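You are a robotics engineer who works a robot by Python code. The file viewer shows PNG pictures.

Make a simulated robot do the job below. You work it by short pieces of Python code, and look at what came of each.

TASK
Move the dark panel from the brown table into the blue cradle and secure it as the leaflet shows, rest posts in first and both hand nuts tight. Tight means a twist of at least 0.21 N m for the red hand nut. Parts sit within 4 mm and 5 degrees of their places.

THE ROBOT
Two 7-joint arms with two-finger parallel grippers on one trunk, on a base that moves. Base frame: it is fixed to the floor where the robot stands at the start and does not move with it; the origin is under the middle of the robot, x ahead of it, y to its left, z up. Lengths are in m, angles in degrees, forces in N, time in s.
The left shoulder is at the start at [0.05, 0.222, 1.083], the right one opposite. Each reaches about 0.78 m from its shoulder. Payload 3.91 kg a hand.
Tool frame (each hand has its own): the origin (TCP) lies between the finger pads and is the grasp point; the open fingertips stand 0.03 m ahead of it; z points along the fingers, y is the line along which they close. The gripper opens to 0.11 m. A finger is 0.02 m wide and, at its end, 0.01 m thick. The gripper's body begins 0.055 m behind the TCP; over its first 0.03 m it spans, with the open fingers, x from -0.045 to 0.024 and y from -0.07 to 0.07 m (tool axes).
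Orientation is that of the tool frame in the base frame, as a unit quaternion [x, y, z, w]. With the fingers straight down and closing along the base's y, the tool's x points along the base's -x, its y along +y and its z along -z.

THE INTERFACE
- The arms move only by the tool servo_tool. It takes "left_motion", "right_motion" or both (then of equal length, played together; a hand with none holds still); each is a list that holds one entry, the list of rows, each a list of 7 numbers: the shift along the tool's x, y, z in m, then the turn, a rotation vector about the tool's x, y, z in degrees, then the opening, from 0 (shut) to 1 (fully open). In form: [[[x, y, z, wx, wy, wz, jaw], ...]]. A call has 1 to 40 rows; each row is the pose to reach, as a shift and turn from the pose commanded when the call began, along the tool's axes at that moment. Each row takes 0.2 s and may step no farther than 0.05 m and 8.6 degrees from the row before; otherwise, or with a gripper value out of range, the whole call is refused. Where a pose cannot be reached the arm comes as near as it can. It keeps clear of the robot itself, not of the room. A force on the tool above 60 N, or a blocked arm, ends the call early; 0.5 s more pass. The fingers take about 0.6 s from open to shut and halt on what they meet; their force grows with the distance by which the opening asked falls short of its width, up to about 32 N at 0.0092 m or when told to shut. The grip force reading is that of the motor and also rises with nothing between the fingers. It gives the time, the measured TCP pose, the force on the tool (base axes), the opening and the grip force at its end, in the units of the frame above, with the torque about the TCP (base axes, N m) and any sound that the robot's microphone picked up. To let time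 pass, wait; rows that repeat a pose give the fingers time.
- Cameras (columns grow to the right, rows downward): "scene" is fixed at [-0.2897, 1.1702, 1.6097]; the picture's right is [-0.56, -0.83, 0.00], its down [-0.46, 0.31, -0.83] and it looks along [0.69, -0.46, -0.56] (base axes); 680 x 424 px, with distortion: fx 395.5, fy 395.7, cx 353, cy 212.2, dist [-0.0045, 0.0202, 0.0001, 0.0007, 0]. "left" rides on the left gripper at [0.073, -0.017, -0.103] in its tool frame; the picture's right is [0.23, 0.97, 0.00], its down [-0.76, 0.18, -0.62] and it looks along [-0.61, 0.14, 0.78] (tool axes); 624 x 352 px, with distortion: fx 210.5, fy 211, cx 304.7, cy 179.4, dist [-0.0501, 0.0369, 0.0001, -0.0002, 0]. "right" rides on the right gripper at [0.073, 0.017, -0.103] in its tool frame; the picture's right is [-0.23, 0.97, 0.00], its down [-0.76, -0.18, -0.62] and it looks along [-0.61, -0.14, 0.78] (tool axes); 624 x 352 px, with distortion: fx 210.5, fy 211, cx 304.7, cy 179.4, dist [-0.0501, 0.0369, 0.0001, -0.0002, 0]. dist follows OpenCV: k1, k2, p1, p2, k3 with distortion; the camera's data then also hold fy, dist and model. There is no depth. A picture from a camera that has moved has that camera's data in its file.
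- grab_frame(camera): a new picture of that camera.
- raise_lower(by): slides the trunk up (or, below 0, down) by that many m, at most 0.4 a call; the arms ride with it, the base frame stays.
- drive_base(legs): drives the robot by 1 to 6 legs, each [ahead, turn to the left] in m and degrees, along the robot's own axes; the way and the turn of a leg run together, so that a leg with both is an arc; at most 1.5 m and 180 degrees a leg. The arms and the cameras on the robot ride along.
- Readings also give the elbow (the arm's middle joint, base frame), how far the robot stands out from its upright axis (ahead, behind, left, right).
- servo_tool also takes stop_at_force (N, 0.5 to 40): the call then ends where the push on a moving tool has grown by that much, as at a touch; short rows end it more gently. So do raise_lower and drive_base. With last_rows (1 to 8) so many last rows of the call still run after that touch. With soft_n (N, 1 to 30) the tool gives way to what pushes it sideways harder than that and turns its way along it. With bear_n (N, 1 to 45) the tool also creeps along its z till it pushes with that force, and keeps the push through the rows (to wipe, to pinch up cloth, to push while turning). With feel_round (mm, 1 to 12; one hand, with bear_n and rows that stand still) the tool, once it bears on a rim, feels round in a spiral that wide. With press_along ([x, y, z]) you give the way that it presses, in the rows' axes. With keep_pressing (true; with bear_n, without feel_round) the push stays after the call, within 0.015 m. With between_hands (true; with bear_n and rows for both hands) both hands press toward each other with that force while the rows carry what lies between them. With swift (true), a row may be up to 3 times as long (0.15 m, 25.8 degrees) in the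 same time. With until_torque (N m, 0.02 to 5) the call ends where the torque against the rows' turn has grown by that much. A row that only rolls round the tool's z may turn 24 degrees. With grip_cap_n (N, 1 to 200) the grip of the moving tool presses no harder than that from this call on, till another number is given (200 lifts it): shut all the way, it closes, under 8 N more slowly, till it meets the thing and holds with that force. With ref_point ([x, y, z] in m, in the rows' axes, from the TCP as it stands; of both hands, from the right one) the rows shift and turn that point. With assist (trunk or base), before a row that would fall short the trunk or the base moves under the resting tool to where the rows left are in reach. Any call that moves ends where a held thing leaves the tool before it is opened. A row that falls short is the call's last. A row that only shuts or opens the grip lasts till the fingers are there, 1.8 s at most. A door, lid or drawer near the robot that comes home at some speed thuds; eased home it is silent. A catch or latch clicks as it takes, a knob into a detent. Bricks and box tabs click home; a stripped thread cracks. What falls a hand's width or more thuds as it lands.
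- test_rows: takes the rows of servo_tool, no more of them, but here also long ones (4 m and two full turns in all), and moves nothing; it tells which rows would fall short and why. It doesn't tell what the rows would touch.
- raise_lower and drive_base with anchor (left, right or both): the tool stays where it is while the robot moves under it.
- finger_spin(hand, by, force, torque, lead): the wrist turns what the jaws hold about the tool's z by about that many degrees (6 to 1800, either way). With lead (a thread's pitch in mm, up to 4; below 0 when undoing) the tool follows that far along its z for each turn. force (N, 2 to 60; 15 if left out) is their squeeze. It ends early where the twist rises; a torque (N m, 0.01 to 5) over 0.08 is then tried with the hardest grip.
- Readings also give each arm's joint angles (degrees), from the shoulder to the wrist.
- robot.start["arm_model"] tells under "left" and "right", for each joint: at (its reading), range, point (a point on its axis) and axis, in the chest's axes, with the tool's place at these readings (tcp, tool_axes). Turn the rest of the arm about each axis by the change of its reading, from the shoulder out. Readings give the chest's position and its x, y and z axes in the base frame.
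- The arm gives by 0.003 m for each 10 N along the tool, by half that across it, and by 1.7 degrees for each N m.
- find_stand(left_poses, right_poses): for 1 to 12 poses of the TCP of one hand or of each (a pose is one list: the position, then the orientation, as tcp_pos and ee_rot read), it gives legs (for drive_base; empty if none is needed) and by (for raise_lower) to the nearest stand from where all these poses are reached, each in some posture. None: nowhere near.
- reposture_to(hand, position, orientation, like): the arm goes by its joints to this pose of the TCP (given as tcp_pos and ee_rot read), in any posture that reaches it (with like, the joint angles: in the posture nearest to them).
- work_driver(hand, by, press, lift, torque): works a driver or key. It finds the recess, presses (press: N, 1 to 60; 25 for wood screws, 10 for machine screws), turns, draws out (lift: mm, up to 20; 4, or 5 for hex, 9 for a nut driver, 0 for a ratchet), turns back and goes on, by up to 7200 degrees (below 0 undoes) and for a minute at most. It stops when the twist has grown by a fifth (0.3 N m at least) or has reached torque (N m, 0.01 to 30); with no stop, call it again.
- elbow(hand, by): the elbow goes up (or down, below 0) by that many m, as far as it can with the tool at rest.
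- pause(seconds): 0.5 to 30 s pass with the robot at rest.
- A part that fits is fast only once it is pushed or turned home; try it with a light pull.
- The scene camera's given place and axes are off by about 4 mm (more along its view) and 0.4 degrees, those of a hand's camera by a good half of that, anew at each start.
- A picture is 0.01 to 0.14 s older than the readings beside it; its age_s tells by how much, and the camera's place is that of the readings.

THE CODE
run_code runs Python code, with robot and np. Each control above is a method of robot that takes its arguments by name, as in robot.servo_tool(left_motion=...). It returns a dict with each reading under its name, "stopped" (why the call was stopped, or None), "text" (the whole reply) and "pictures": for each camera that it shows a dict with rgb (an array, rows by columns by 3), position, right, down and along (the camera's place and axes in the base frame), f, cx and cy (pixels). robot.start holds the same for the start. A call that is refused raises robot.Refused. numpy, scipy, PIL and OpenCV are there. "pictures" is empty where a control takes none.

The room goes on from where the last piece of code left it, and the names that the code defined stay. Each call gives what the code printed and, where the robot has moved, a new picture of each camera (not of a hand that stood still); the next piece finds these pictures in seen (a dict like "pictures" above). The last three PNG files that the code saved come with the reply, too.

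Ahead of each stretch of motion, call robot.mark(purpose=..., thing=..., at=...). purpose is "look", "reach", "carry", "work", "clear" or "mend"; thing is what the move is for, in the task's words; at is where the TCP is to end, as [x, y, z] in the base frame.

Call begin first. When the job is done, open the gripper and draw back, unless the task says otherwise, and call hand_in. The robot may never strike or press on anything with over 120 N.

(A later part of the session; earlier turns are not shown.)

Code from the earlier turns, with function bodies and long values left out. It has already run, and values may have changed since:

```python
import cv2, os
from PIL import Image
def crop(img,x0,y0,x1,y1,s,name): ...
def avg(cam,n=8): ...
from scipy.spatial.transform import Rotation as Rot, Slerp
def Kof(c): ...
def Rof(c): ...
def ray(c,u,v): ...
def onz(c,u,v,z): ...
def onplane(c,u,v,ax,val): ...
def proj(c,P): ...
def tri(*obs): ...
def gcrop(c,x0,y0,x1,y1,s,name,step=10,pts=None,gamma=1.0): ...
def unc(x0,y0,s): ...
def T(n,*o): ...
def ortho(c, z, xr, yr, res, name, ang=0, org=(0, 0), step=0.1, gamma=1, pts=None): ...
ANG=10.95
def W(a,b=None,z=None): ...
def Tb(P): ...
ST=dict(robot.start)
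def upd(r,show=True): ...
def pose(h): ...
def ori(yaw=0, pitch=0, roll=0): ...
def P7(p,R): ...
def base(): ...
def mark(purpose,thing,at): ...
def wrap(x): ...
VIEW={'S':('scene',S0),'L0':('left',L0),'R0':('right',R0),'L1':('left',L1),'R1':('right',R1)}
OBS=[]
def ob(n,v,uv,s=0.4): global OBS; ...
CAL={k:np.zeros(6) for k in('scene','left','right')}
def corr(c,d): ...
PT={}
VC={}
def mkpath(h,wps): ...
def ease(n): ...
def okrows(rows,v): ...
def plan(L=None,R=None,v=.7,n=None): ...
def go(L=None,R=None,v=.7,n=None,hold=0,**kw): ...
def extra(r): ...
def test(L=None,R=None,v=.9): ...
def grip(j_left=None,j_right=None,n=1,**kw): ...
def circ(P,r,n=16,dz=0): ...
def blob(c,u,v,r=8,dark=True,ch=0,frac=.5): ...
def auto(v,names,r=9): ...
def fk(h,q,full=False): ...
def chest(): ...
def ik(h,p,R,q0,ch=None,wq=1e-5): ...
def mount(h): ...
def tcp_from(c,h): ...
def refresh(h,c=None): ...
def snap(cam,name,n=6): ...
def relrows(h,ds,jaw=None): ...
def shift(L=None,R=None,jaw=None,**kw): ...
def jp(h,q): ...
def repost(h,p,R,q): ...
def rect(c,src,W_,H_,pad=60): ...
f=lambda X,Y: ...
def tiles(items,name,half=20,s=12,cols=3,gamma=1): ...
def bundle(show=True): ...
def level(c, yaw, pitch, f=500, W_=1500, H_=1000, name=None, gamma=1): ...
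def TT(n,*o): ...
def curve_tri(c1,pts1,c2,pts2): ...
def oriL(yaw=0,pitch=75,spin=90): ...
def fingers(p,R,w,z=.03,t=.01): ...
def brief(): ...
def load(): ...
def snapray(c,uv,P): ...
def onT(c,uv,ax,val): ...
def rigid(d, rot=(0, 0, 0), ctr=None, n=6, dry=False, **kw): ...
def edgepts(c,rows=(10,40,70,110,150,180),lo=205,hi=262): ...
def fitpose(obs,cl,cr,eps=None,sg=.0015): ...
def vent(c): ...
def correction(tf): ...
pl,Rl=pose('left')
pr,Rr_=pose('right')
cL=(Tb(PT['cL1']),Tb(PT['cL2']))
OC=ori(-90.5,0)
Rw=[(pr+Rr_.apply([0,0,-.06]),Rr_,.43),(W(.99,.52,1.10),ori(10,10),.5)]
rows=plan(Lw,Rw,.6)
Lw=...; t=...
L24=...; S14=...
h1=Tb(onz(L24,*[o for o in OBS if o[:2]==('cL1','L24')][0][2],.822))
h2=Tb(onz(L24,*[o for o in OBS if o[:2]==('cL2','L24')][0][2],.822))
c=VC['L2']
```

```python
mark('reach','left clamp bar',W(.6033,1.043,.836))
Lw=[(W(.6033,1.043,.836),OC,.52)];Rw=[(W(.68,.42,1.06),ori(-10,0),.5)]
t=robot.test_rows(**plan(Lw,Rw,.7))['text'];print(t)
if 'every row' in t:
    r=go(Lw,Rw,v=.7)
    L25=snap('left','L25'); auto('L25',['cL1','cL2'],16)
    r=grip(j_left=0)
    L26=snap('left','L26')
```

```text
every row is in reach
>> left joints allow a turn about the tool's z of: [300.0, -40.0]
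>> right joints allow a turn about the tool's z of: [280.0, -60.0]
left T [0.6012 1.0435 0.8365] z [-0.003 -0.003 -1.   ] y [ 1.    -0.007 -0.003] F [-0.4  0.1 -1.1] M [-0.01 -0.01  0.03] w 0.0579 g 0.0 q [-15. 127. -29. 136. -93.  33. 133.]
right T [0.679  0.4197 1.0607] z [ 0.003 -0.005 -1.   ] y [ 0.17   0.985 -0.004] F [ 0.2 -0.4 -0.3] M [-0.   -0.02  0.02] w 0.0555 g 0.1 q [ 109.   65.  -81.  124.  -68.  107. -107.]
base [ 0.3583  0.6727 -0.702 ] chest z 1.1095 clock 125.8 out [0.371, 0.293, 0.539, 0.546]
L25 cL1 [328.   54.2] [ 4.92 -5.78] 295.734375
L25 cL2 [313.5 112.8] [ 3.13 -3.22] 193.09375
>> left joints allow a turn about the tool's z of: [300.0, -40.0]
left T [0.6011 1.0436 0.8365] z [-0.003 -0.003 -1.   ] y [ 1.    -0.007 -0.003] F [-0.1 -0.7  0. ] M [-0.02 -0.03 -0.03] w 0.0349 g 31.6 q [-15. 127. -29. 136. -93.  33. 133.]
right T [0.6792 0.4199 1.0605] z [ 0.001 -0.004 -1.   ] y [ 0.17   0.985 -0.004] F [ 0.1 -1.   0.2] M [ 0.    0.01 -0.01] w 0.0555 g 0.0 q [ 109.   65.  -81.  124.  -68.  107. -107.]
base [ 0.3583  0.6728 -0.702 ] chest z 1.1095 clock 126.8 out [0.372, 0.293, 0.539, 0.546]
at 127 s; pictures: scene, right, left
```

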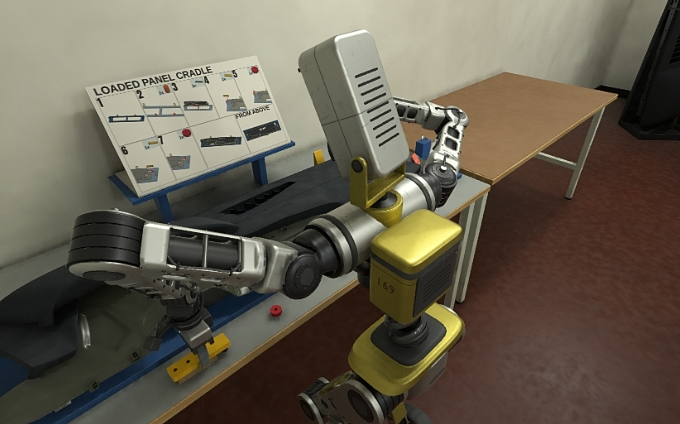

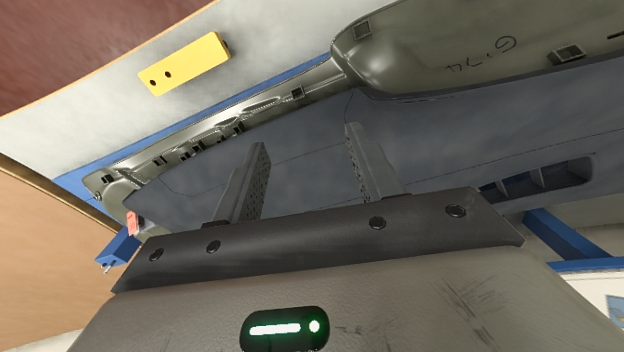

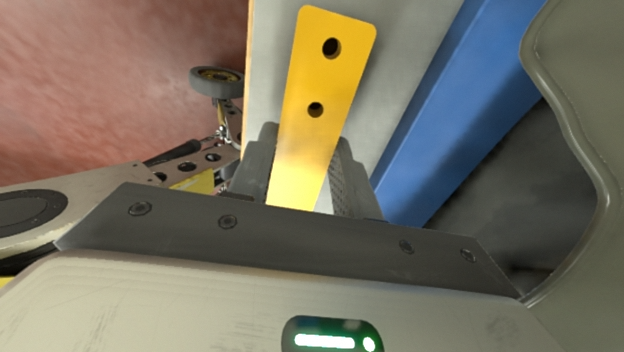

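```python
mark('carry','left clamp bar',W(.915,1.417,.95))
r=go(L=[(W(.6015,1.046,.88),OC,0),(W(.615,1.07,.95),OC,0)],v=.6)
c,Rc=chest(); qs=np.array(ST['left_joint angles'])
for tgt in[(.66,1.10,1.0),(.64,1.08,1.02)]:
    q,e=ik('left',W(*tgt),OC,[95,90,-90,110,-90,100,90]); print(q.round(0),e,jp('left',q))
    for t in np.linspace(0,1,7):
        p,Rt,pts=fk('left',qs+(q-qs)*t,True); print(Tb(c+Rc.apply(p)),Rt[:,2].round(2),Tb(c+Rc.apply(pts[3])))
```

```text
>> left joints allow a turn about the tool's z of: [280.0, -80.0]
left T [0.6148 1.0695 0.9511] z [-0.003 -0.003 -1.   ] y [ 1.    -0.004 -0.003] F [ 0.1 -0.6 -1. ] M [ 0.01 -0.02  0.02] w 0.0349 g 31.8 q [ 14. 134. -34. 133. -63.  54. 105.]
right T [0.6793 0.42   1.0606] z [ 0.001 -0.004 -1.   ] y [ 0.17   0.985 -0.004] F [-0.3  0.3  1.2] M [0.03 0.01 0.01] w 0.0555 g 0.1 q [ 111.   65.  -83.  124.  -67.  106. -108.]
base [ 0.3583  0.6713 -0.702 ] chest z 1.1086 clock 128.5 out [0.372, 0.293, 0.513, 0.545]
[ 99.  97. -82. 118. -82. 106. 113.] 6.431555917420902e-07 (np.float64(0.02524345303942848), np.float64(0.0))
[0.615  1.0689 0.9509] [-0. -0. -1.] [0.3822 1.1165 1.3039]
[0.611  1.0864 0.9584] [ 0.02 -0.04 -1.  ] [0.3465 1.138  1.2659]
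[0.6108 1.0957 0.9602] [ 0.04 -0.07 -1.  ] [0.328 1.156 1.222]
[0.6166 1.099  0.9609] [ 0.04 -0.1  -0.99] [0.327  1.1703 1.1788]
[0.6282 1.099  0.9654] [ 0.03 -0.11 -0.99] [0.3413 1.1809 1.1426]
[0.6436 1.0986 0.9775] [ 0.01 -0.08 -1.  ] [0.3669 1.1877 1.1182]
[0.66 1.1  1.  ] [ 0. -0. -1.] [0.3983 1.1909 1.1087]
[103.  98. -80. 123. -78. 110. 118.] 8.714484163234692e-07 (np.float64(0.019342874406363945), np.float64(0.0))
[0.615  1.0689 0.9509] [-0. -0. -1.] [0.3822 1.1165 1.3039]
[0.6083 1.0805 0.9606] [ 0.02 -0.04 -1.  ] [0.3447 1.1375 1.2659]
[0.6058 1.0844 0.9654] [ 0.03 -0.09 -1.  ] [0.325  1.1552 1.2215]
[0.6091 1.0834 0.97  ] [ 0.03 -0.12 -0.99] [0.3233 1.1695 1.1777]
[0.6174 1.0806 0.9786] [ 0.02 -0.12 -0.99] [0.3373 1.1801 1.1411]
[0.6287 1.0788 0.9945] [ 0.   -0.09 -1.  ] [0.3628 1.1871 1.1166]
[0.64 1.08 1.02] [ 0. -0. -1.] [0.3938 1.1907 1.1075]
at 128 s; pictures: scene, left
```

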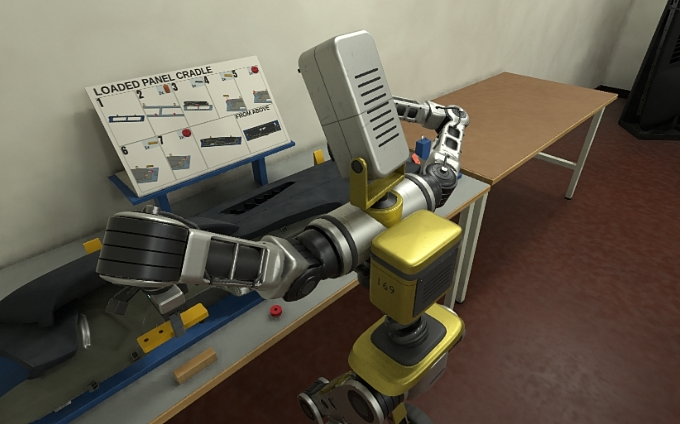

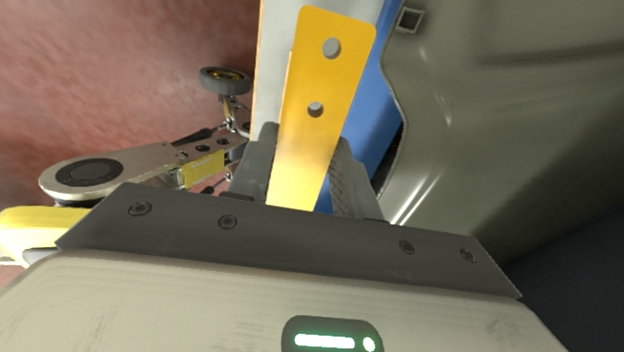

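```python
tgt=W(.635,1.07,1.01)
q,e=ik('left',tgt,OC,[100,95,-82,120,-80,108,115]); print(q.round(0),e,jp('left',q))
r=repost('left',tgt,OC,q)
r=upd(robot.drive_base(legs=[[-.29,-69],[-.17,0],[0,52]]),False); extra(r); brief()
```

```text
[101.  99. -79. 126. -78. 108. 120.] 1.8688374698367823e-07 (np.float64(0.018528975540965918), np.float64(0.0))
left T [0.6355 1.0695 1.0096] z [ 0.  0. -1.] y [ 1.    -0.007  0.   ] F [-0.2  0.4 -1.2] M [ 0.    0.   -0.03] w 0.0349 g 32.1 q [ 94.  99. -73. 126. -78. 107. 120.]
right T [0.6792 0.4199 1.0606] z [ 0.001 -0.004 -1.   ] y [ 0.17   0.985 -0.004] F [ 0.  -0.5 -0.4] M [0.   0.02 0.04] w 0.0555 g 0.0 q [ 111.   65.  -83.  124.  -67.  106. -108.]
base [ 0.358   0.6717 -0.702 ] chest z 1.1083 clock 131.8 out [0.371, 0.293, 0.581, 0.545]
left T [0.46   1.2902 1.0098] z [ 0.  0. -1.] y [ 0.954 -0.3    0.   ] F [ 0.1 -0.1  0.2] M [-0.    0.03  0.02] w 0.0349 g 31.8 q [ 94.  99. -73. 126. -78. 107. 120.]
right T [0.3136 0.6566 1.0599] z [-0.001 -0.002 -1.   ] y [ 0.453  0.892 -0.002] F [ 0.1 -0.  -0.2] M [-0.02 -0.02  0.03] w 0.0555 g 0.0 q [ 111.   65.  -83.  124.  -67.  106. -107.]
base [  0.0784   0.9904 -17.692 ] chest z 1.1076 clock 138.7 out [0.371, 0.293, 0.581, 0.545]
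at 139 s; pictures: scene, right, left
```

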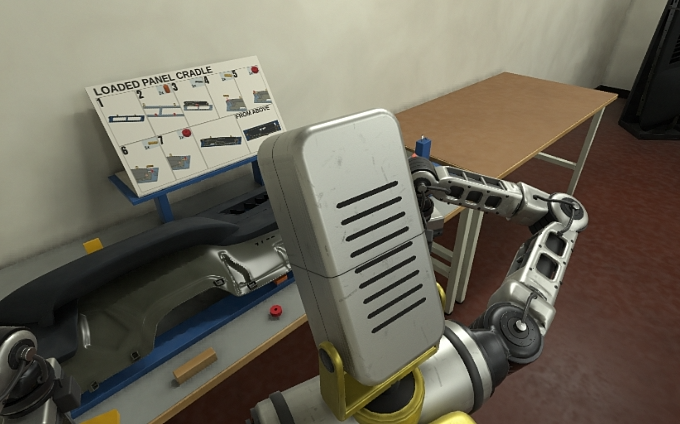

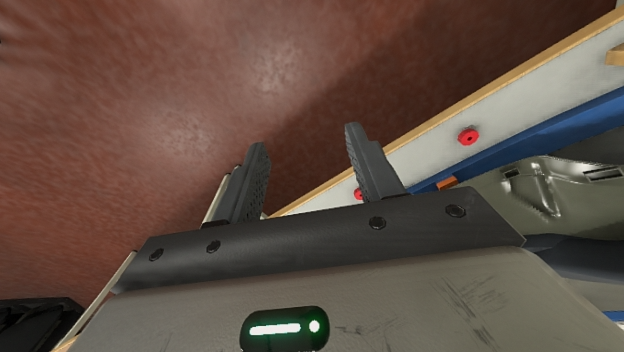

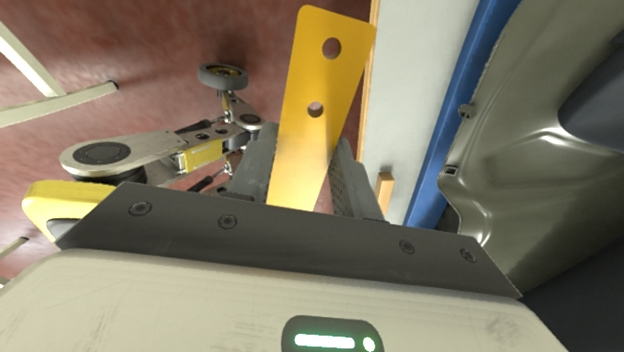

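```python
L27=snap('left','L27'); print('opposite legs',Tb(onz(L27,116,85,0)),Tb(onz(L27,26,240,0)))
Lw=[(W(.56,1.44,1.04),OC,0)]
t=robot.test_rows(**plan(Lw))['text'];print(t)
if 'every row' in t:
    r=go(L=Lw,v=.7)
    r=upd(robot.drive_base(legs=[[.315,0]]),False); extra(r); brief()
    L28=snap('left','L28')
```

```text
opposite legs [-0.4943  1.155   0.    ] [-1.9865  0.015   0.    ]
every row is in reach
>> left joints allow a turn about the tool's z of: [270.0, -70.0]
left T [0.5604 1.4407 1.0396] z [ 0.001 -0.002 -1.   ] y [ 1.    -0.01   0.001] F [ 0.2 -0.  -0.7] M [ 0.02 -0.04  0.  ] w 0.0349 g 31.7 q [ 91.  91. -67.  84. -92. 113.  99.]
right T [0.3138 0.6569 1.0599] z [-0.001 -0.002 -1.   ] y [ 0.453  0.892 -0.002] F [0.2 1.1 0.1] M [-0.02  0.   -0.02] w 0.0555 g 0.2 q [ 111.   65.  -83.  124.  -67.  106. -107.]
base [  0.0784   0.9906 -17.6749] chest z 1.1076 clock 140.7 out [0.383, 0.293, 0.668, 0.545]
left T [0.8571 1.3403 1.0392] z [ 0.  0. -1.] y [ 1.   -0.02  0.  ] F [-0.  -0.7  0. ] M [-0.02 -0.01  0.01] w 0.0349 g 32.3 q [ 91.  91. -67.  84. -92. 113.  99.]
right T [0.6017 0.5596 1.0605] z [ 0.001 -0.004 -1.   ] y [ 0.462  0.887 -0.004] F [-1.2  0.5  1.2] M [-0.01 -0.02 -0.03] w 0.0555 g 0.0 q [ 111.   65.  -83.  124.  -67.  106. -107.]
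base [  0.3709   0.894  -18.3216] chest z 1.1084 clock 142.8 out [0.381, 0.293, 0.668, 0.545]
at 143 s; pictures: scene, right, left
```

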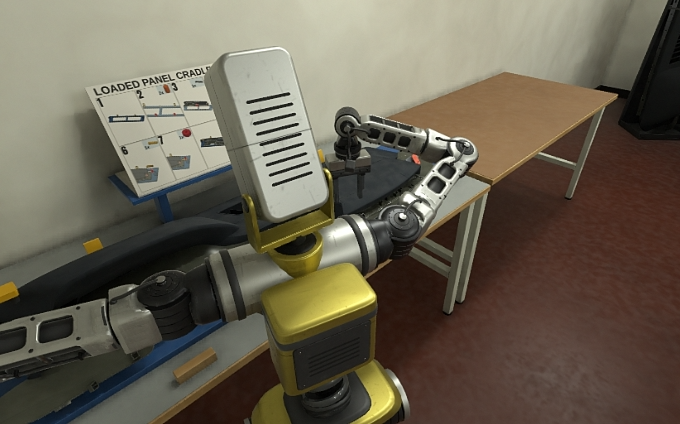

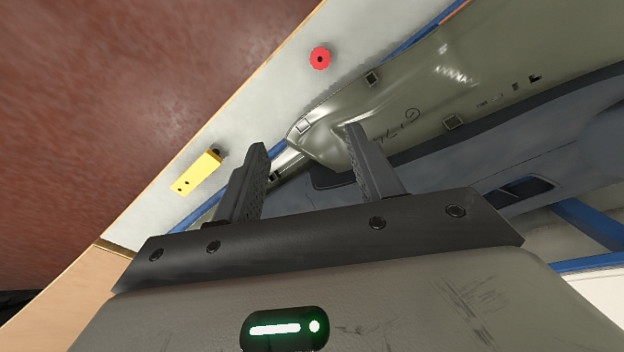

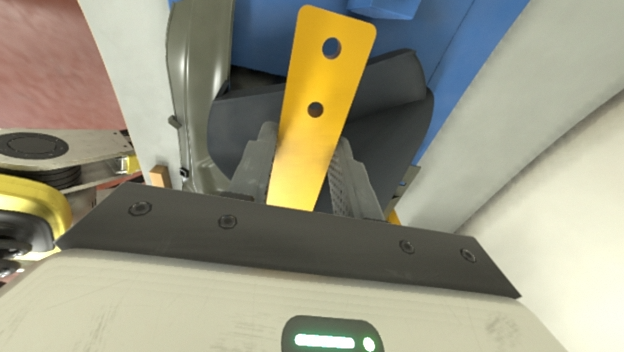

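```python
print([Tb(onz(L28,*uv,.80)) for uv in[(347,11),(372,18)]],[Tb(onT(L28,uv,0,a)) for uv,a in[((373,7),.895),((413,19),.935)]])
r=go(L=[(W(.872,1.425,1.005),OC,0)],v=.6)
L29=snap('left','L29',10)
gcrop(L29,260,0,460,140,7,'a.png')
```

```text
[array([0.8963, 1.4236, 0.8   ]), array([0.9304, 1.4236, 0.8   ])] [array([0.895 , 1.4248, 0.9312]), array([0.935 , 1.4254, 0.9173])]
>> left joints allow a turn about the tool's z of: [250.0, -90.0]
left T [0.8725 1.4247 1.0055] z [ 0.003 -0.    -1.   ] y [ 1.    -0.01   0.003] F [ 0.4  0.2 -1. ] M [-0.05  0.01 -0.01] w 0.0349 g 32.1 q [ 87.  90. -68.  65. -98. 107.  81.]
right T [0.6019 0.5601 1.0608] z [ 0.001 -0.004 -1.   ] y [ 0.462  0.887 -0.004] F [ 0.2 -0.4 -0.1] M [-0.   -0.02 -0.02] w 0.0555 g 0.1 q [ 111.   65.  -83.  124.  -67.  106. -107.]
base [  0.3713   0.8942 -18.3216] chest z 1.108 clock 144.9 out [0.371, 0.293, 0.753, 0.545]
at 145 s; pictures: scene, left, a.png
```

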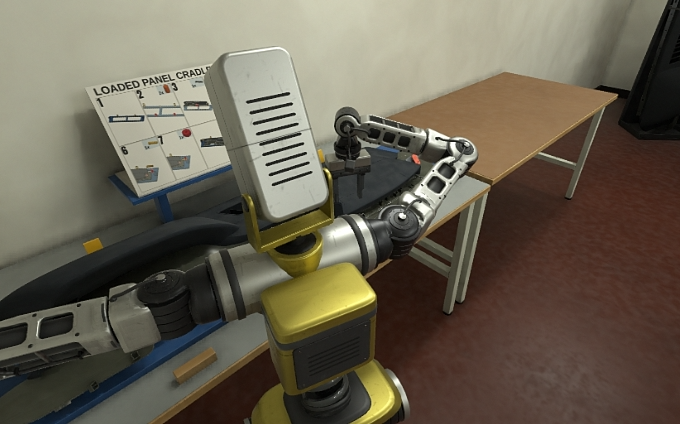

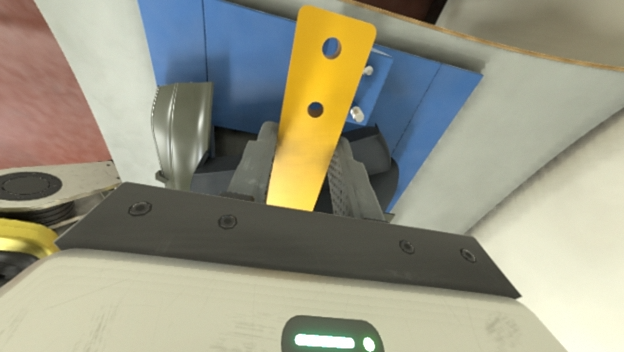

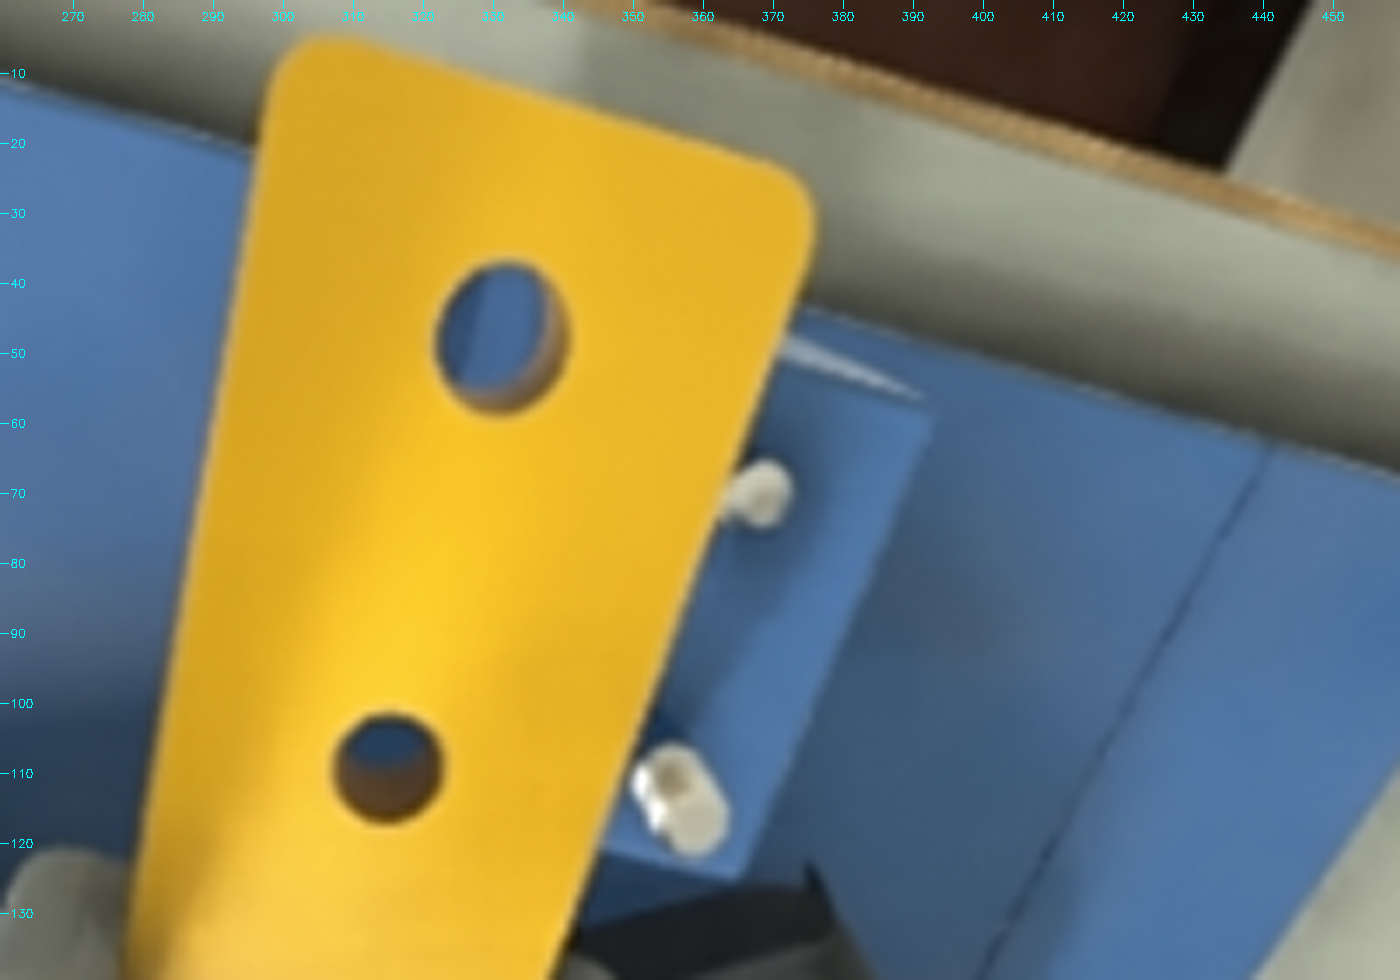

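```python
u=unc(260,0,7)
gcrop(L28,335,0,435,40,14,'a.png',step=5)
P=TT('tower far-inner corner',(L29,u(740,879)),(L28,(413,19.5)))
for z in(P[2]-.004,P[2],P[2]+.004):
    A,B=onz(L29,*u(740,879),z),onz(L29,*u(935,412),z)
    print(z,Tb(A),Tb(B),np.linalg.norm(A-B),'stud top',[Tb(onz(L29,*u(694,820),z+d)) for d in(.026,.032)],'dowel top',Tb(onz(L29,*u(764,493),z+.012)))
p,R=pose('left')
for dz in(.012,.0145,.017):
    A,B=onz(L29,*u(389,768),p[2]-dz),onz(L29,*u(503,338),p[2]-dz); print(dz,Tb(A),Tb(B),np.linalg.norm(A-B))
c=VC['R4']; b=PT['studRbase']
for n,uv,b in[('stud',(132.8,133.5),PT['studRbase']),('thread start',(132.8,124.3),PT['studRbase']),('dowel',(117.3,127),PT['dowRbase'])]:
    o,d=ray(c,*uv); t=((b-o)[:2]@d[:2])/(d[:2]@d[:2]); print(n,Tb(o+t*d))
```

```text
tower far-inner corner [0.9339 1.425  0.9188] [0.6 0.6]
0.9148445148017795 [0.9348 1.4236 0.9148] [0.9348 1.4823 0.9148] 0.05868958288029125 stud top [array([0.9163, 1.4388, 0.9408]), array([0.9142, 1.4408, 0.9468])] dowel top [0.9151 1.4715 0.9268]
0.9188445148017795 [0.9332 1.4251 0.9188] [0.9332 1.4825 0.9188] 0.05746051598895667 stud top [array([0.9149, 1.4402, 0.9448]), array([0.9128, 1.4422, 0.9508])] dowel top [0.9138 1.472  0.9308]
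0.9228445148017795 [0.9316 1.4265 0.9228] [0.9316 1.4828 0.9228] 0.05623144909762209 stud top [array([0.9135, 1.4415, 0.9488]), array([0.9114, 1.4435, 0.9548])] dowel top [0.9125 1.4725 0.9348]
0.012 [0.8732 1.4549 0.9928] [0.8735 1.4846 0.9928] 0.029720726722236378
0.0145 [0.8735 1.4541 0.9903] [0.8738 1.4844 0.9903] 0.03037825667235117
0.017 [0.8738 1.4532 0.9878] [0.8741 1.4842 0.9878] 0.031035786622465943
stud [ 0.8558 -0.1389  0.9298]
thread start [ 0.8559 -0.1388  0.9132]
dowel [ 0.8551 -0.1681  0.9119]
at 145 s; pictures: a.png
```

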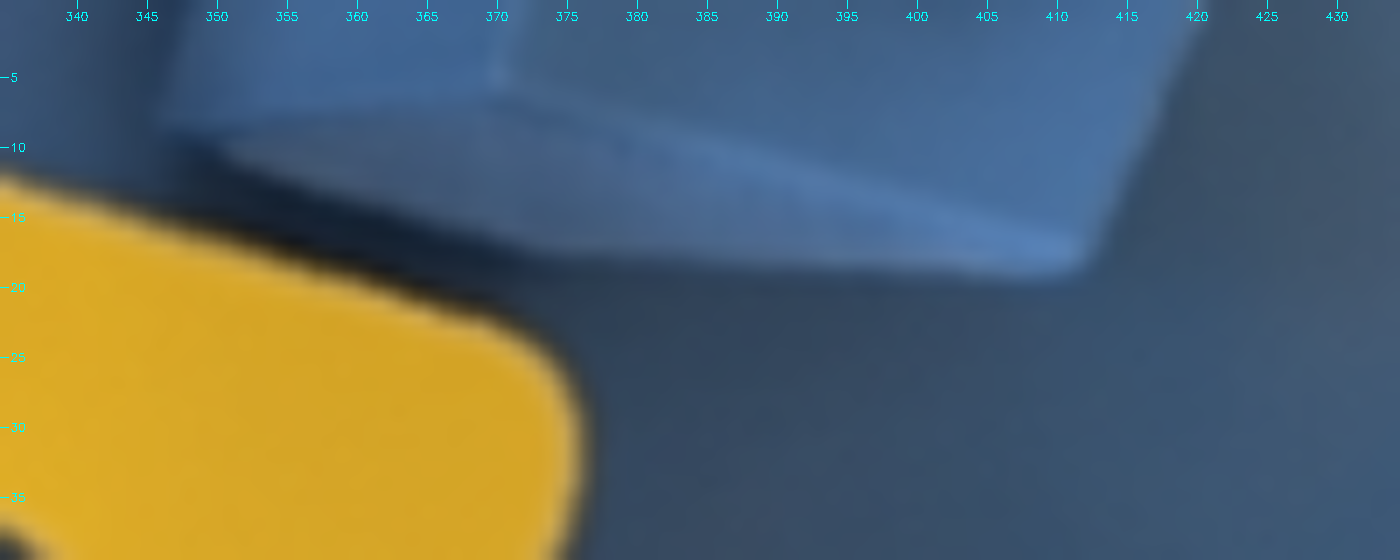

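```python
r=shift(L=[[.012,-.004,-.005],[.030,-.010,-.014],[.039,-.0125,-.022],[.0405,-.013,-.0265]])
L30=snap('left','L30',10)
STUDL=W(.914,1.441,.947); DOWL=W(.9142,1.4715,.930)
gcrop(L30,295,28,355,128,10,'a.png',step=5,pts=proj(L30,np.vstack([circ(STUDL,.004,12),circ(DOWL,.004,12)])))
```

```text
>> left joints allow a turn about the tool's z of: [250.0, -90.0]
left T [0.9106 1.4131 0.9804] z [ 0.003 -0.    -1.   ] y [ 1.    -0.01   0.003] F [ 0.1 -0.6 -1.2] M [-0.01 -0.01 -0.03] w 0.0349 g 31.5 q [ 84.  83. -69.  57. -99. 102.  81.]
right T [0.6019 0.5601 1.0607] z [ 0.001 -0.004 -1.   ] y [ 0.462  0.887 -0.004] F [-1.  -0.   0.9] M [ 0.02  0.03 -0.01] w 0.0555 g 0.0 q [ 111.   65.  -83.  124.  -67.  106. -107.]
base [  0.3714   0.8941 -18.3216] chest z 1.108 clock 146.1 out [0.409, 0.293, 0.753, 0.545]
at 146 s; pictures: scene, left, a.png
```

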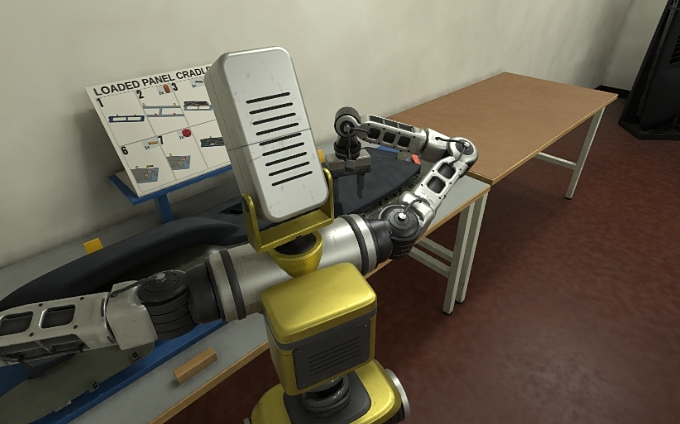

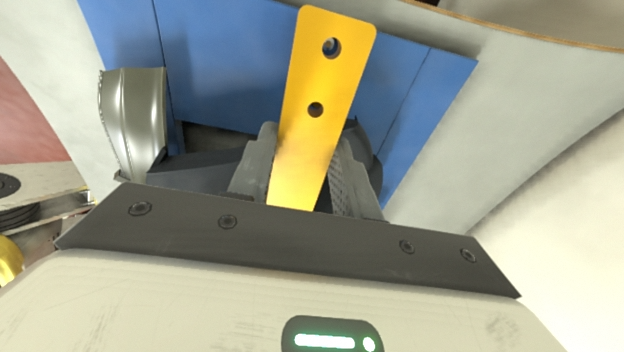

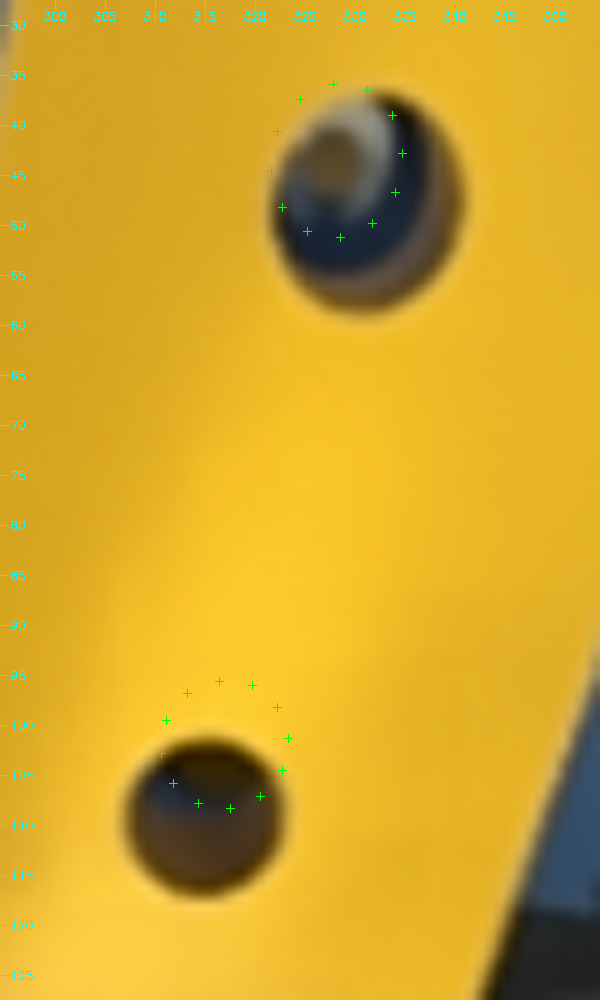

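```python
u2=unc(295,28,10); p,R=pose('left')
D=TT('dowel top',(L29,u(766,497)),(L30,u2(334,162)))
hin,hout=Tb(onz(L30,*u2(205,817),p[2]-.0133)),Tb(onz(L30,*u2(368,202),p[2]-.0133)); print(Tb(p),hin,hout)
for z in(.928,.931,.934): print(z,Tb(onz(L30,*u2(334,162),z))-hout)
for z in(.945,.948): print('stud rim',Tb(onz(L30,*u2(212,793),z))+[0,.0036,0]-hin)
print('frame edge yaw',[Tb(onz(L30,*uv,.80)) for uv in[(153,2),(175,118),(430,49),(382,135)]])
```

```text
dowel top [0.9139 1.4717 0.9317] [0.1 0.1]
[0.9109 1.4122 0.9788] [0.9115 1.4427 0.9655] [0.9119 1.4727 0.9655]
0.928 [ 0.0024 -0.0014 -0.0375]
0.931 [ 0.002  -0.0012 -0.0345]
0.934 [ 0.0017 -0.001  -0.0315]
stud rim [ 0.0028 -0.0018 -0.0205]
stud rim [ 0.0024 -0.0008 -0.0175]
frame edge yaw [array([0.7452, 1.4577, 0.8   ]), array([0.7456, 1.3338, 0.8   ]), array([1.046 , 1.4828, 0.8   ]), array([1.0385, 1.3699, 0.8   ])]
at 146 s; pictures: none, as the robot has not moved
```

```python
r=shift(L=[[.0022,-.0012,z] for z in(-.001,-.003,-.006,-.010,-.015,-.019,-.023,-.028,-.032,-.035,-.038,-.041)],stop_at_force=6)
L31=snap('left','L31',10)
gcrop(L31,280,28,370,150,8,'a.png',step=5)
```

```text
>> left joints allow a turn about the tool's z of: [250.0, -90.0]
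>> stopped in row 11 (left hand): the force on the tool changed by as much as was asked; the commanded pose now lies on the row's line, as far along as the tool got
left T [0.9139 1.4098 0.9477] z [ 0.003 -0.    -1.   ] y [ 1.    -0.01   0.003] F [-1.1 -0.5  0.8] M [0.01 0.04 0.04] w 0.0349 g 32.4 q [ 79.  83. -70.  57. -96.  97.  81.]
right T [0.6017 0.5599 1.0607] z [ 0.001 -0.004 -1.   ] y [ 0.462  0.887 -0.004] F [-0.6  0.1  0.1] M [ 0.01 -0.01 -0.01] w 0.0555 g 0.2 q [ 111.   65.  -83.  124.  -67.  106. -107.]
base [  0.3712   0.8941 -18.3216] chest z 1.108 clock 148.8 out [0.412, 0.293, 0.752, 0.545]
at 149 s; pictures: scene, left, a.png
```

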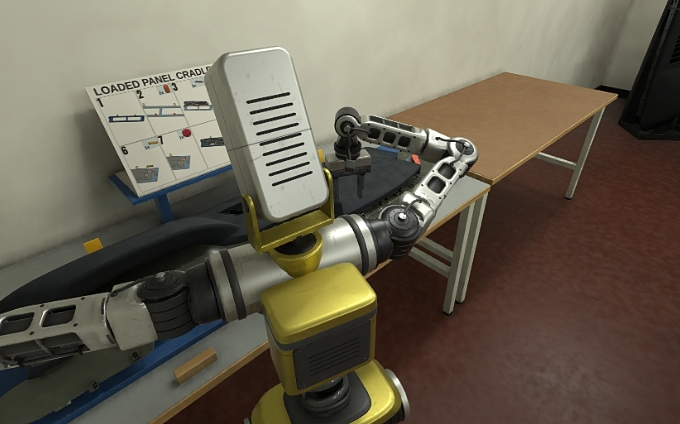

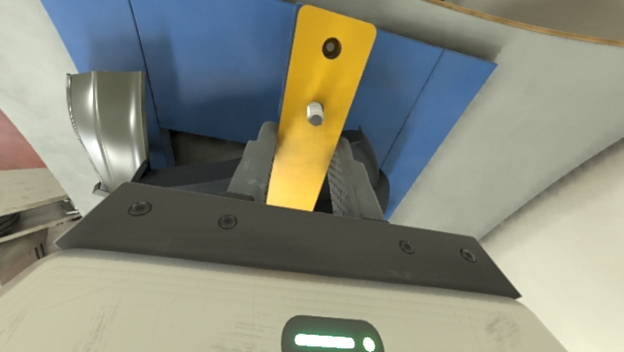

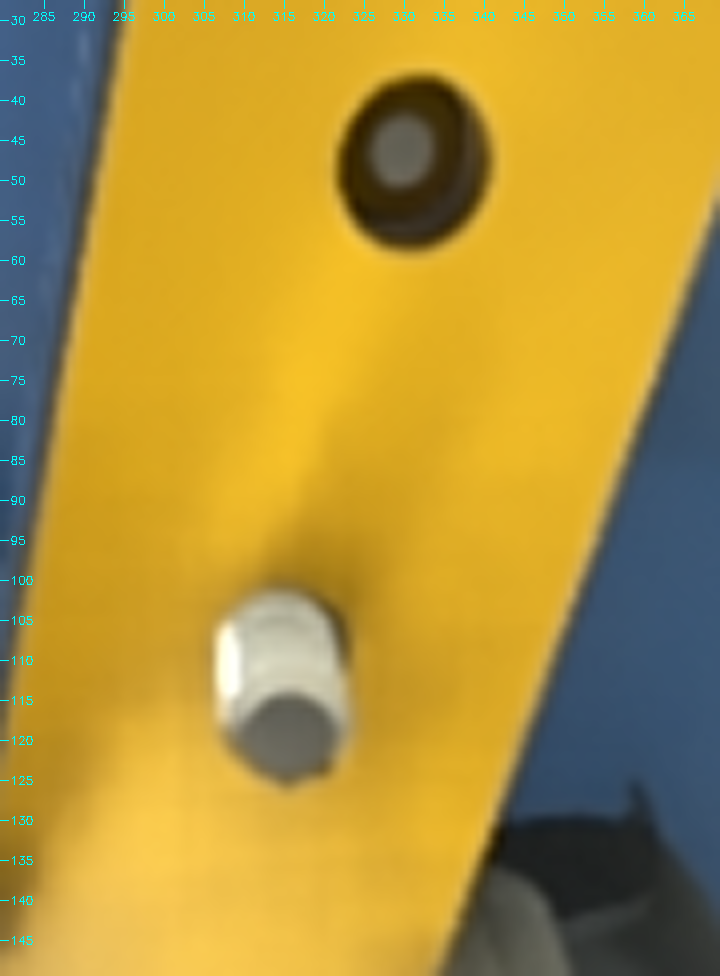

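```python
u3=unc(280,28,8)
P=TT('stud top',(L29,u(694,822)),(L31,u3(288,735)))
p,R=pose('left'); hin=onz(L31,*u2(205,817),p[2]-.0133); o,d=ray(L31,*u3(288,735)); t=((hin-o)[:2]@d[:2])/(d[:2]@d[:2]); print('bar top/hole',Tb(hin),'stud top',Tb(o+t*d))
mark('clear','left clamp bar',W(.914,1.41,1.03))
r=grip(j_left=.48)
r=upd(robot.raise_lower(by=.08),False); extra(r)
L32=snap('left','L32',8)
nL=Tb(PT['nL']); nR=Tb(PT['nR']); print(nL,nR)
ONL=ori(-146); ONR=ori(-25)
Lw=[(W(.90,1.22,1.09),ori(-100),.48),(W(.82,.98,1.095),ori(-120),.48),(W(.66,.85,1.05),ori(-140),.48),(W(nL[0],nL[1],.87),ONL,.48)]
Rw=[(W(nR[0],nR[1],.87),ONR,.48)]
t=robot.test_rows(**plan(Lw,Rw))['text'];print(t)
if 'every row' in t:
    mark('reach','red hand nut',W(nL[0],nL[1],.817))
    r=go(Lw,Rw)
    L33=snap('left','L33',8); R33=snap('right','R33',8)
    auto('L33',['nL'],12); auto('R33',['nR'],12)
    bk=tiles([(L32,320,65),(L33,305,115),(R33,306,118)],'a.png',half=35,s=7)
```

```text
stud top [0.9141 1.4408 0.9472] [0.1 0.1]
bar top/hole [0.9144 1.4411 0.9332] stud top [0.9141 1.441  0.9472]
>> left joints allow a turn about the tool's z of: [250.0, -90.0]
left T [0.9148 1.4107 0.9474] z [ 0.003 -0.    -1.   ] y [ 1.    -0.01   0.003] F [0.2 0.7 0.1] M [-0.02 -0.02 -0.02] w 0.0534 g 0.1 q [ 79.  83. -70.  58. -96.  97.  81.]
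right T [0.6019 0.56   1.0608] z [ 0.001 -0.004 -1.   ] y [ 0.462  0.887 -0.004] F [-0.4 -0.2 -0.7] M [ 0.01 -0.01 -0.01] w 0.0555 g 0.1 q [ 111.   65.  -83.  124.  -67.  106. -107.]
base [  0.3713   0.8941 -18.3273] chest z 1.108 clock 149.4 out [0.412, 0.293, 0.752, 0.545]
[0.6054 0.8278 0.8   ] [0.6007 0.588  0.8003]
every row is in reach
>> left joints allow a turn about the tool's z of: [340.0, -30.0]
>> right joints allow a turn about the tool's z of: [280.0, -70.0]
left T [0.6079 0.825  0.8712] z [-0.001  0.004 -1.   ] y [ 0.562 -0.827 -0.004] F [ 0.3  0.8 -0.3] M [ 0.03 -0.02 -0.04] w 0.0534 g 0.1 q [  76.   15. -106.  123. -112.   82.  164.]
right T [0.6003 0.5869 0.87  ] z [ 0.002 -0.001 -1.   ] y [0.424 0.906 0.   ] F [ 0.4 -0.5  0.4] M [ 0.01  0.02 -0.01] w 0.0529 g 0.0 q [  77.   61. -105.  128. -112.   74. -102.]
base [  0.3719   0.8935 -18.3216] chest z 1.1875 clock 158.0 out [0.4, 0.293, 0.344, 0.536]
L33 nL [301.3 118.3] [ 0.83 -3.39] 66.359375
R33 nR [305.4 120.8] [1.54 0.35] 64.984375
at 158 s; pictures: scene, right, left, a.png
```

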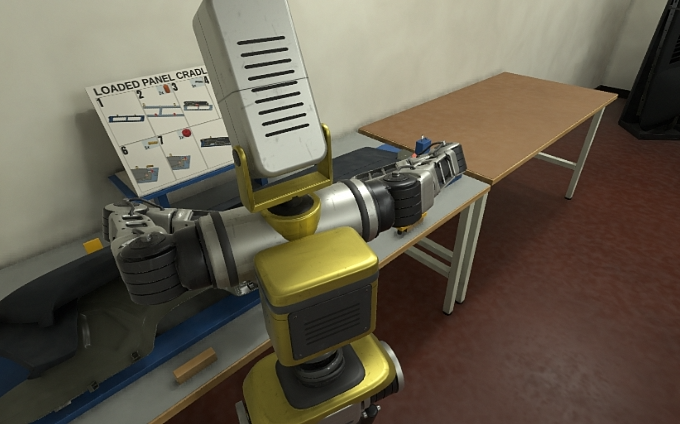

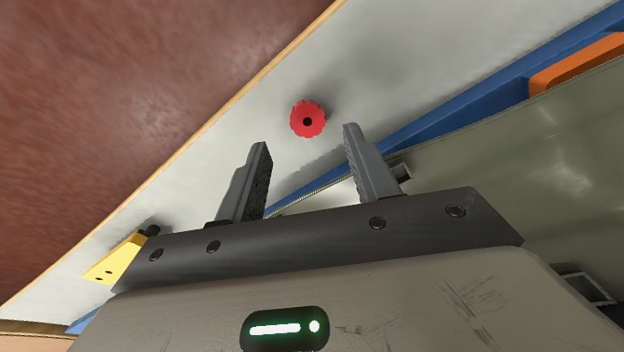

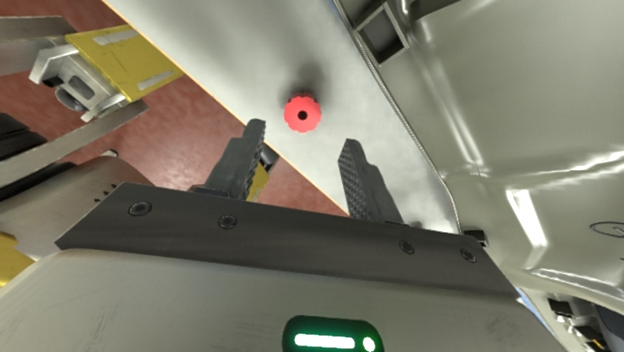

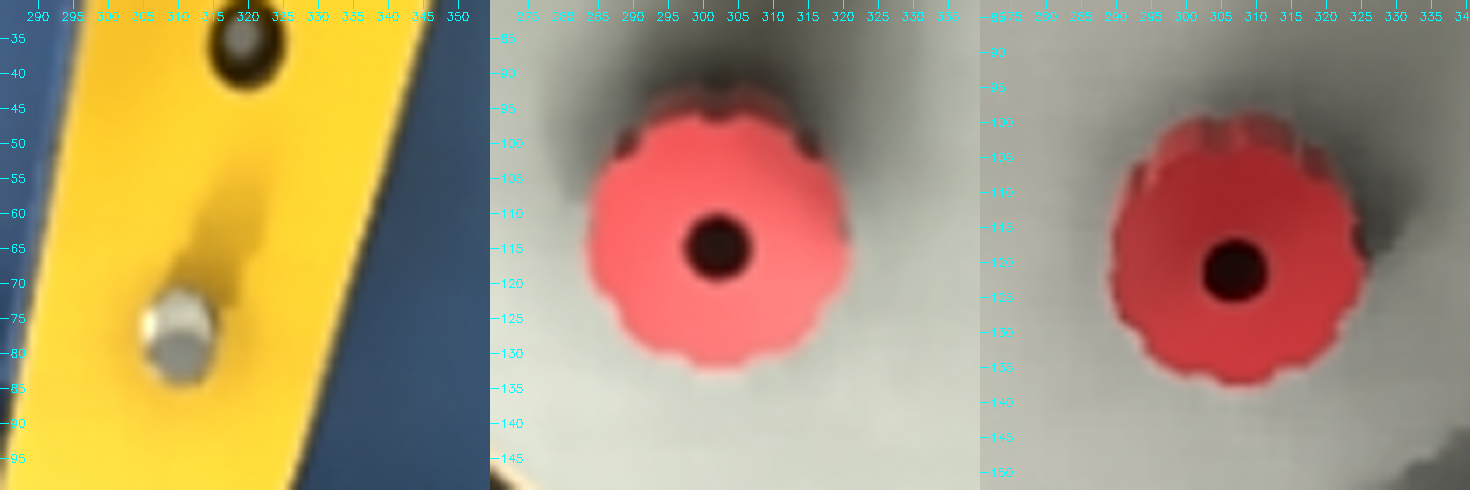

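```python
ob('studL','L29',u(694,822));ob('studL','L31',u3(288,735));ob('studL','L32',bk(181,357))
bundle(('n','cL','studL'))
def getob(n,v): return [o for o in OBS if o[:2]==(n,v)][0][2]
D={}
for h,v,n in(('left','L33','nL'),('right','R33','nR')):
    p,R=tcp_from(VIEW[v][1],h); c=corr(VIEW[v][1],CAL[h]); D[h]=Tb(onz(c,*getob(n,v),.80)-p); print(h,D[h],Tb(PT[n]-p))
# finger corners as a check of the mount
for h,v in(('left','L33'),('right','R33')):
    p,R=tcp_from(VIEW[v][1],h); c=corr(VIEW[v][1],CAL[h]); w=ST[h+'_gripper_width']
    gcrop(c,230,105,380,190,6,'/tmp/%s.bmp'%h,pts=proj(c,fingers(p,R,w)))
Image.fromarray(np.hstack([np.array(Image.open('/tmp/%s.bmp'%h)) for h in('left','right')])).save('a.png')
```

```text
cL1 [0.6041 1.1031 0.8207] sd [0.7 0.7 1.8] {'S': 0.2, 'L1': 0.1, 'L24': 0.2, 'L25': 0.1}
cL2 [0.6039 1.0728 0.8214] sd [0.7 0.6 1.6] {'S': 0.2, 'L1': 0.1, 'L24': 0.1, 'L25': 0.1}
nL [0.6066 0.8283 0.7992] sd [0.5 0.5 1.2] {'S': 0.1, 'L0': 0.1, 'L1': 0.2, 'L2': 0.1, 'L3': 0.2, 'L5': 0.1, 'L33': 0.1}
nR [0.6018 0.5881 0.7998] sd [0.5 0.6 1. ] {'S': 0.3, 'R1': 0.2, 'L1': 0.1, 'R2': 0.1, 'L2': 0.1, 'L3': 0.1, 'L4': 0.2, 'R33': 0.1}
studL [0.9139 1.4405 0.9482] sd [1.2 1.3 4. ] {'L29': 0.1, 'L31': 0.0, 'L32': 0.1}
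scene [-0.3 -1.9  4.1] [-0.17  0.21  0.16]
left [1.2 2.2 4.7] [ 0.04 -0.05  0.18]
right [-0.8  0.6 -0.2] [-0.1   0.18 -0.1 ]
left [ 0.0008  0.0027 -0.0721] [ 0.0001  0.002  -0.0729]
right [ 0.0011  0.0014 -0.0705] [ 0.0006  0.0011 -0.0707]
at 158 s; pictures: a.png
```

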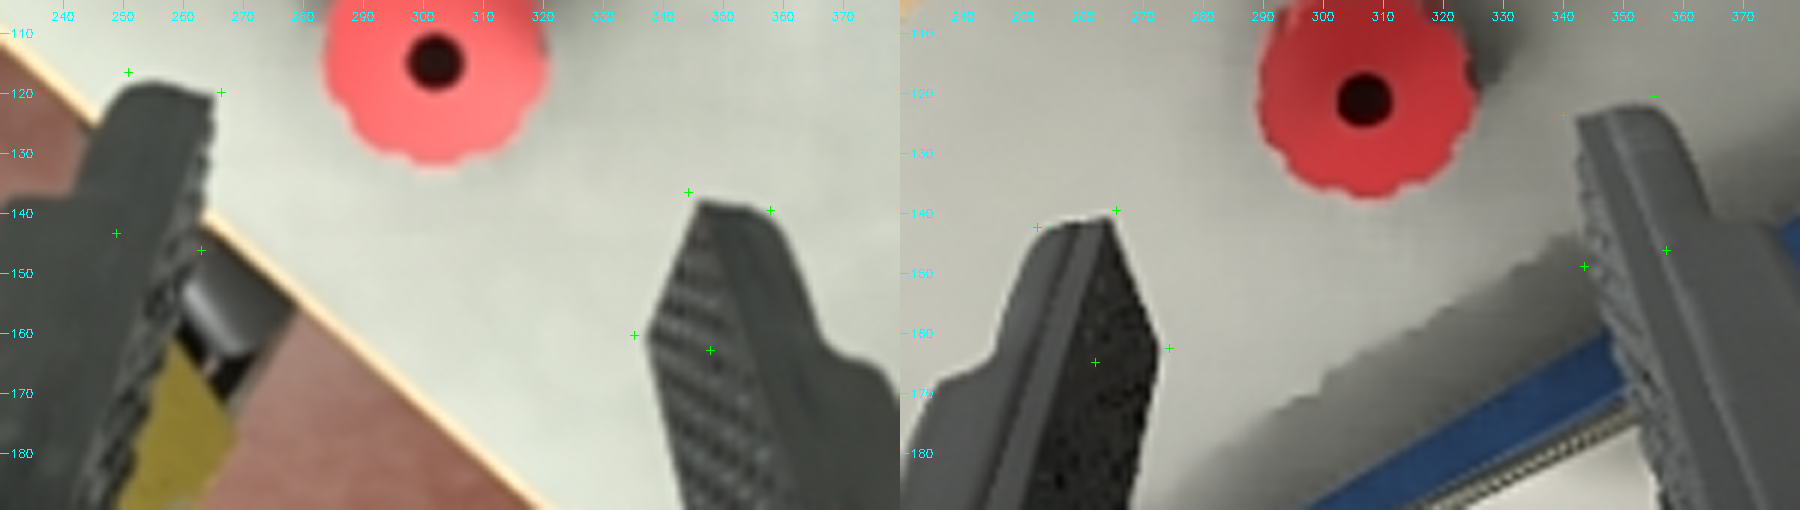

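```python
e=ease(5)
r=shift(L=[np.array([.0003,.0022,-.0545])*t for t in e],R=[np.array([.0008,.0012,-.0535])*t for t in e])
L34=snap('left','L34',8); R34=snap('right','R34',8)
auto('L34',['nL'],14); auto('R34',['nR'],14)
for h,v,n in(('left','L34','nL'),('right','R34','nR')):
    p,R=tcp_from(VIEW[v][1],h); c=corr(VIEW[v][1],CAL[h]); D[h]=R.inv().apply(onz(c,*getob(n,v),.80)-p); print(h,'tool frame',D[h])
```

```text
>> left joints allow a turn about the tool's z of: [350.0, -40.0]
>> right joints allow a turn about the tool's z of: [280.0, -80.0]
>> the left forearm leant on something, up to 65 N
>> hardest press of base, trunk or arm so far: 60 N
>> stops so far: 1
>> stopped in row 5 (left hand): the arm was blocked (forearm on something outside); the commanded pose is now the measured one
left T [0.6148 0.8241 0.8392] z [ 0.015 -0.015 -1.   ] y [ 0.562 -0.827  0.021] F [ 0.1 -0.3 -0.6] M [ 0.03 -0.03  0.  ] w 0.0534 g 0.0 q [  76.   14. -112.  119. -116.   75.  164.]
right T [0.6014 0.5879 0.8296] z [ 0.002 -0.001 -1.   ] y [0.422 0.907 0.   ] F [-1.1  0.2 -0.1] M [ 0.02 -0.04  0.02] w 0.0529 g 0.1 q [  73.   58. -108.  124. -117.   69. -101.]
base [  0.3721   0.8936 -18.3159] chest z 1.1872 clock 160.2 out [0.401, 0.293, 0.34, 0.53]
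L34 nL [288.8 138. ] [ 1.9  -1.06] 86.203125
R34 nR [303.8 145.6] [ 2.  -1.9] 91.203125
left tool frame [-0.0032 -0.0086  0.0391]
right tool frame [0.0001 0.0005 0.0305]
at 160 s; hardest press of base, trunk or arm so far: 60 N; pictures: scene, right, left
```

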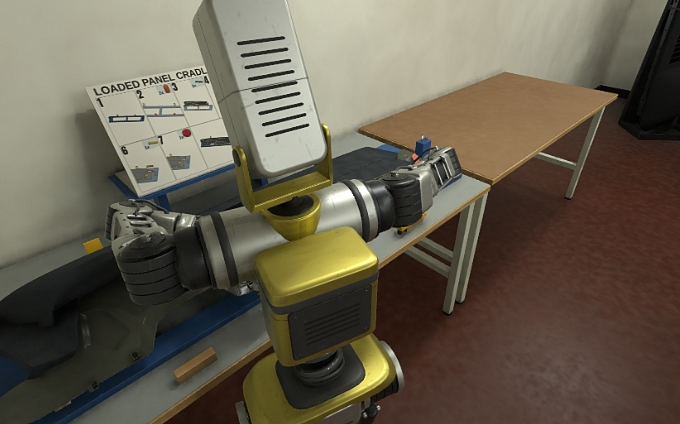

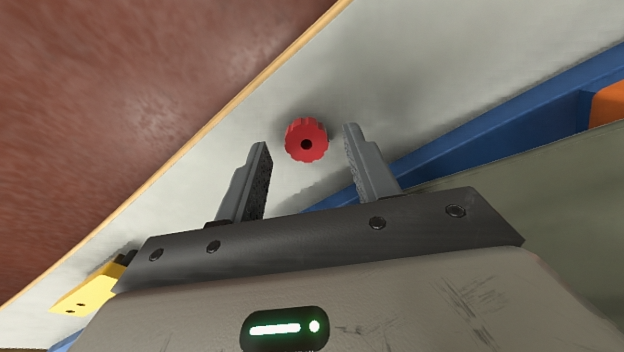

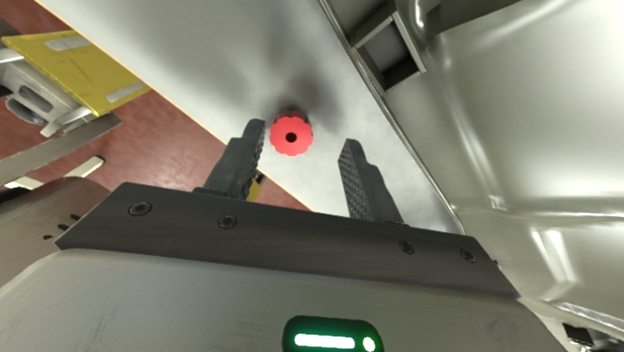

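```python
print(Tb(ST['left_elbow']),Tb(ST['right_elbow']))
mark('mend','red hand nut',pose('left')[0])
r=upd(robot.elbow(hand='left',by=.09),False); extra(r); brief()
print(Tb(ST['left_elbow']),Tb(ST['right_elbow']))
S15=avg('scene',12)
a,b=S14['rgb'][230:424,0:130],S15['rgb'][230:424,0:130]
d=np.clip(np.abs(a.astype(int)-b)*4,0,255).astype(np.uint8)
Image.fromarray((255*(cv2.resize(np.hstack([a,b,d]),None,fx=4,fy=4,interpolation=cv2.INTER_CUBIC)/255.)**.7).astype(np.uint8)).save('a.png')
```

```text
[0.7752 1.0497 1.1084] [0.4298 0.3872 1.1335]
>> hardest press of base, trunk or arm so far: 60 N
>> stops so far: 1
left T [0.6145 0.8239 0.8396] z [ 0.015 -0.015 -1.   ] y [ 0.562 -0.827  0.021] F [ 0.4 -0.7  0.1] M [0.04 0.03 0.01] w 0.0534 g 0.1 q [  92.    4. -126.  119. -109.   58.  172.]
right T [0.6013 0.5876 0.8299] z [ 0.002 -0.001 -1.   ] y [0.424 0.906 0.   ] F [-0.1 -0.9  0.7] M [ 0.01 -0.   -0.01] w 0.0529 g 0.1 q [  73.   58. -108.  124. -117.   69. -101.]
base [  0.3718   0.8933 -18.3216] chest z 1.187 clock 161.2 out [0.407, 0.293, 0.301, 0.531]
[0.7754 1.0037 1.19  ] [0.4298 0.3872 1.1335]
at 161 s; hardest press of base, trunk or arm so far: 60 N; pictures: scene, a.png
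```

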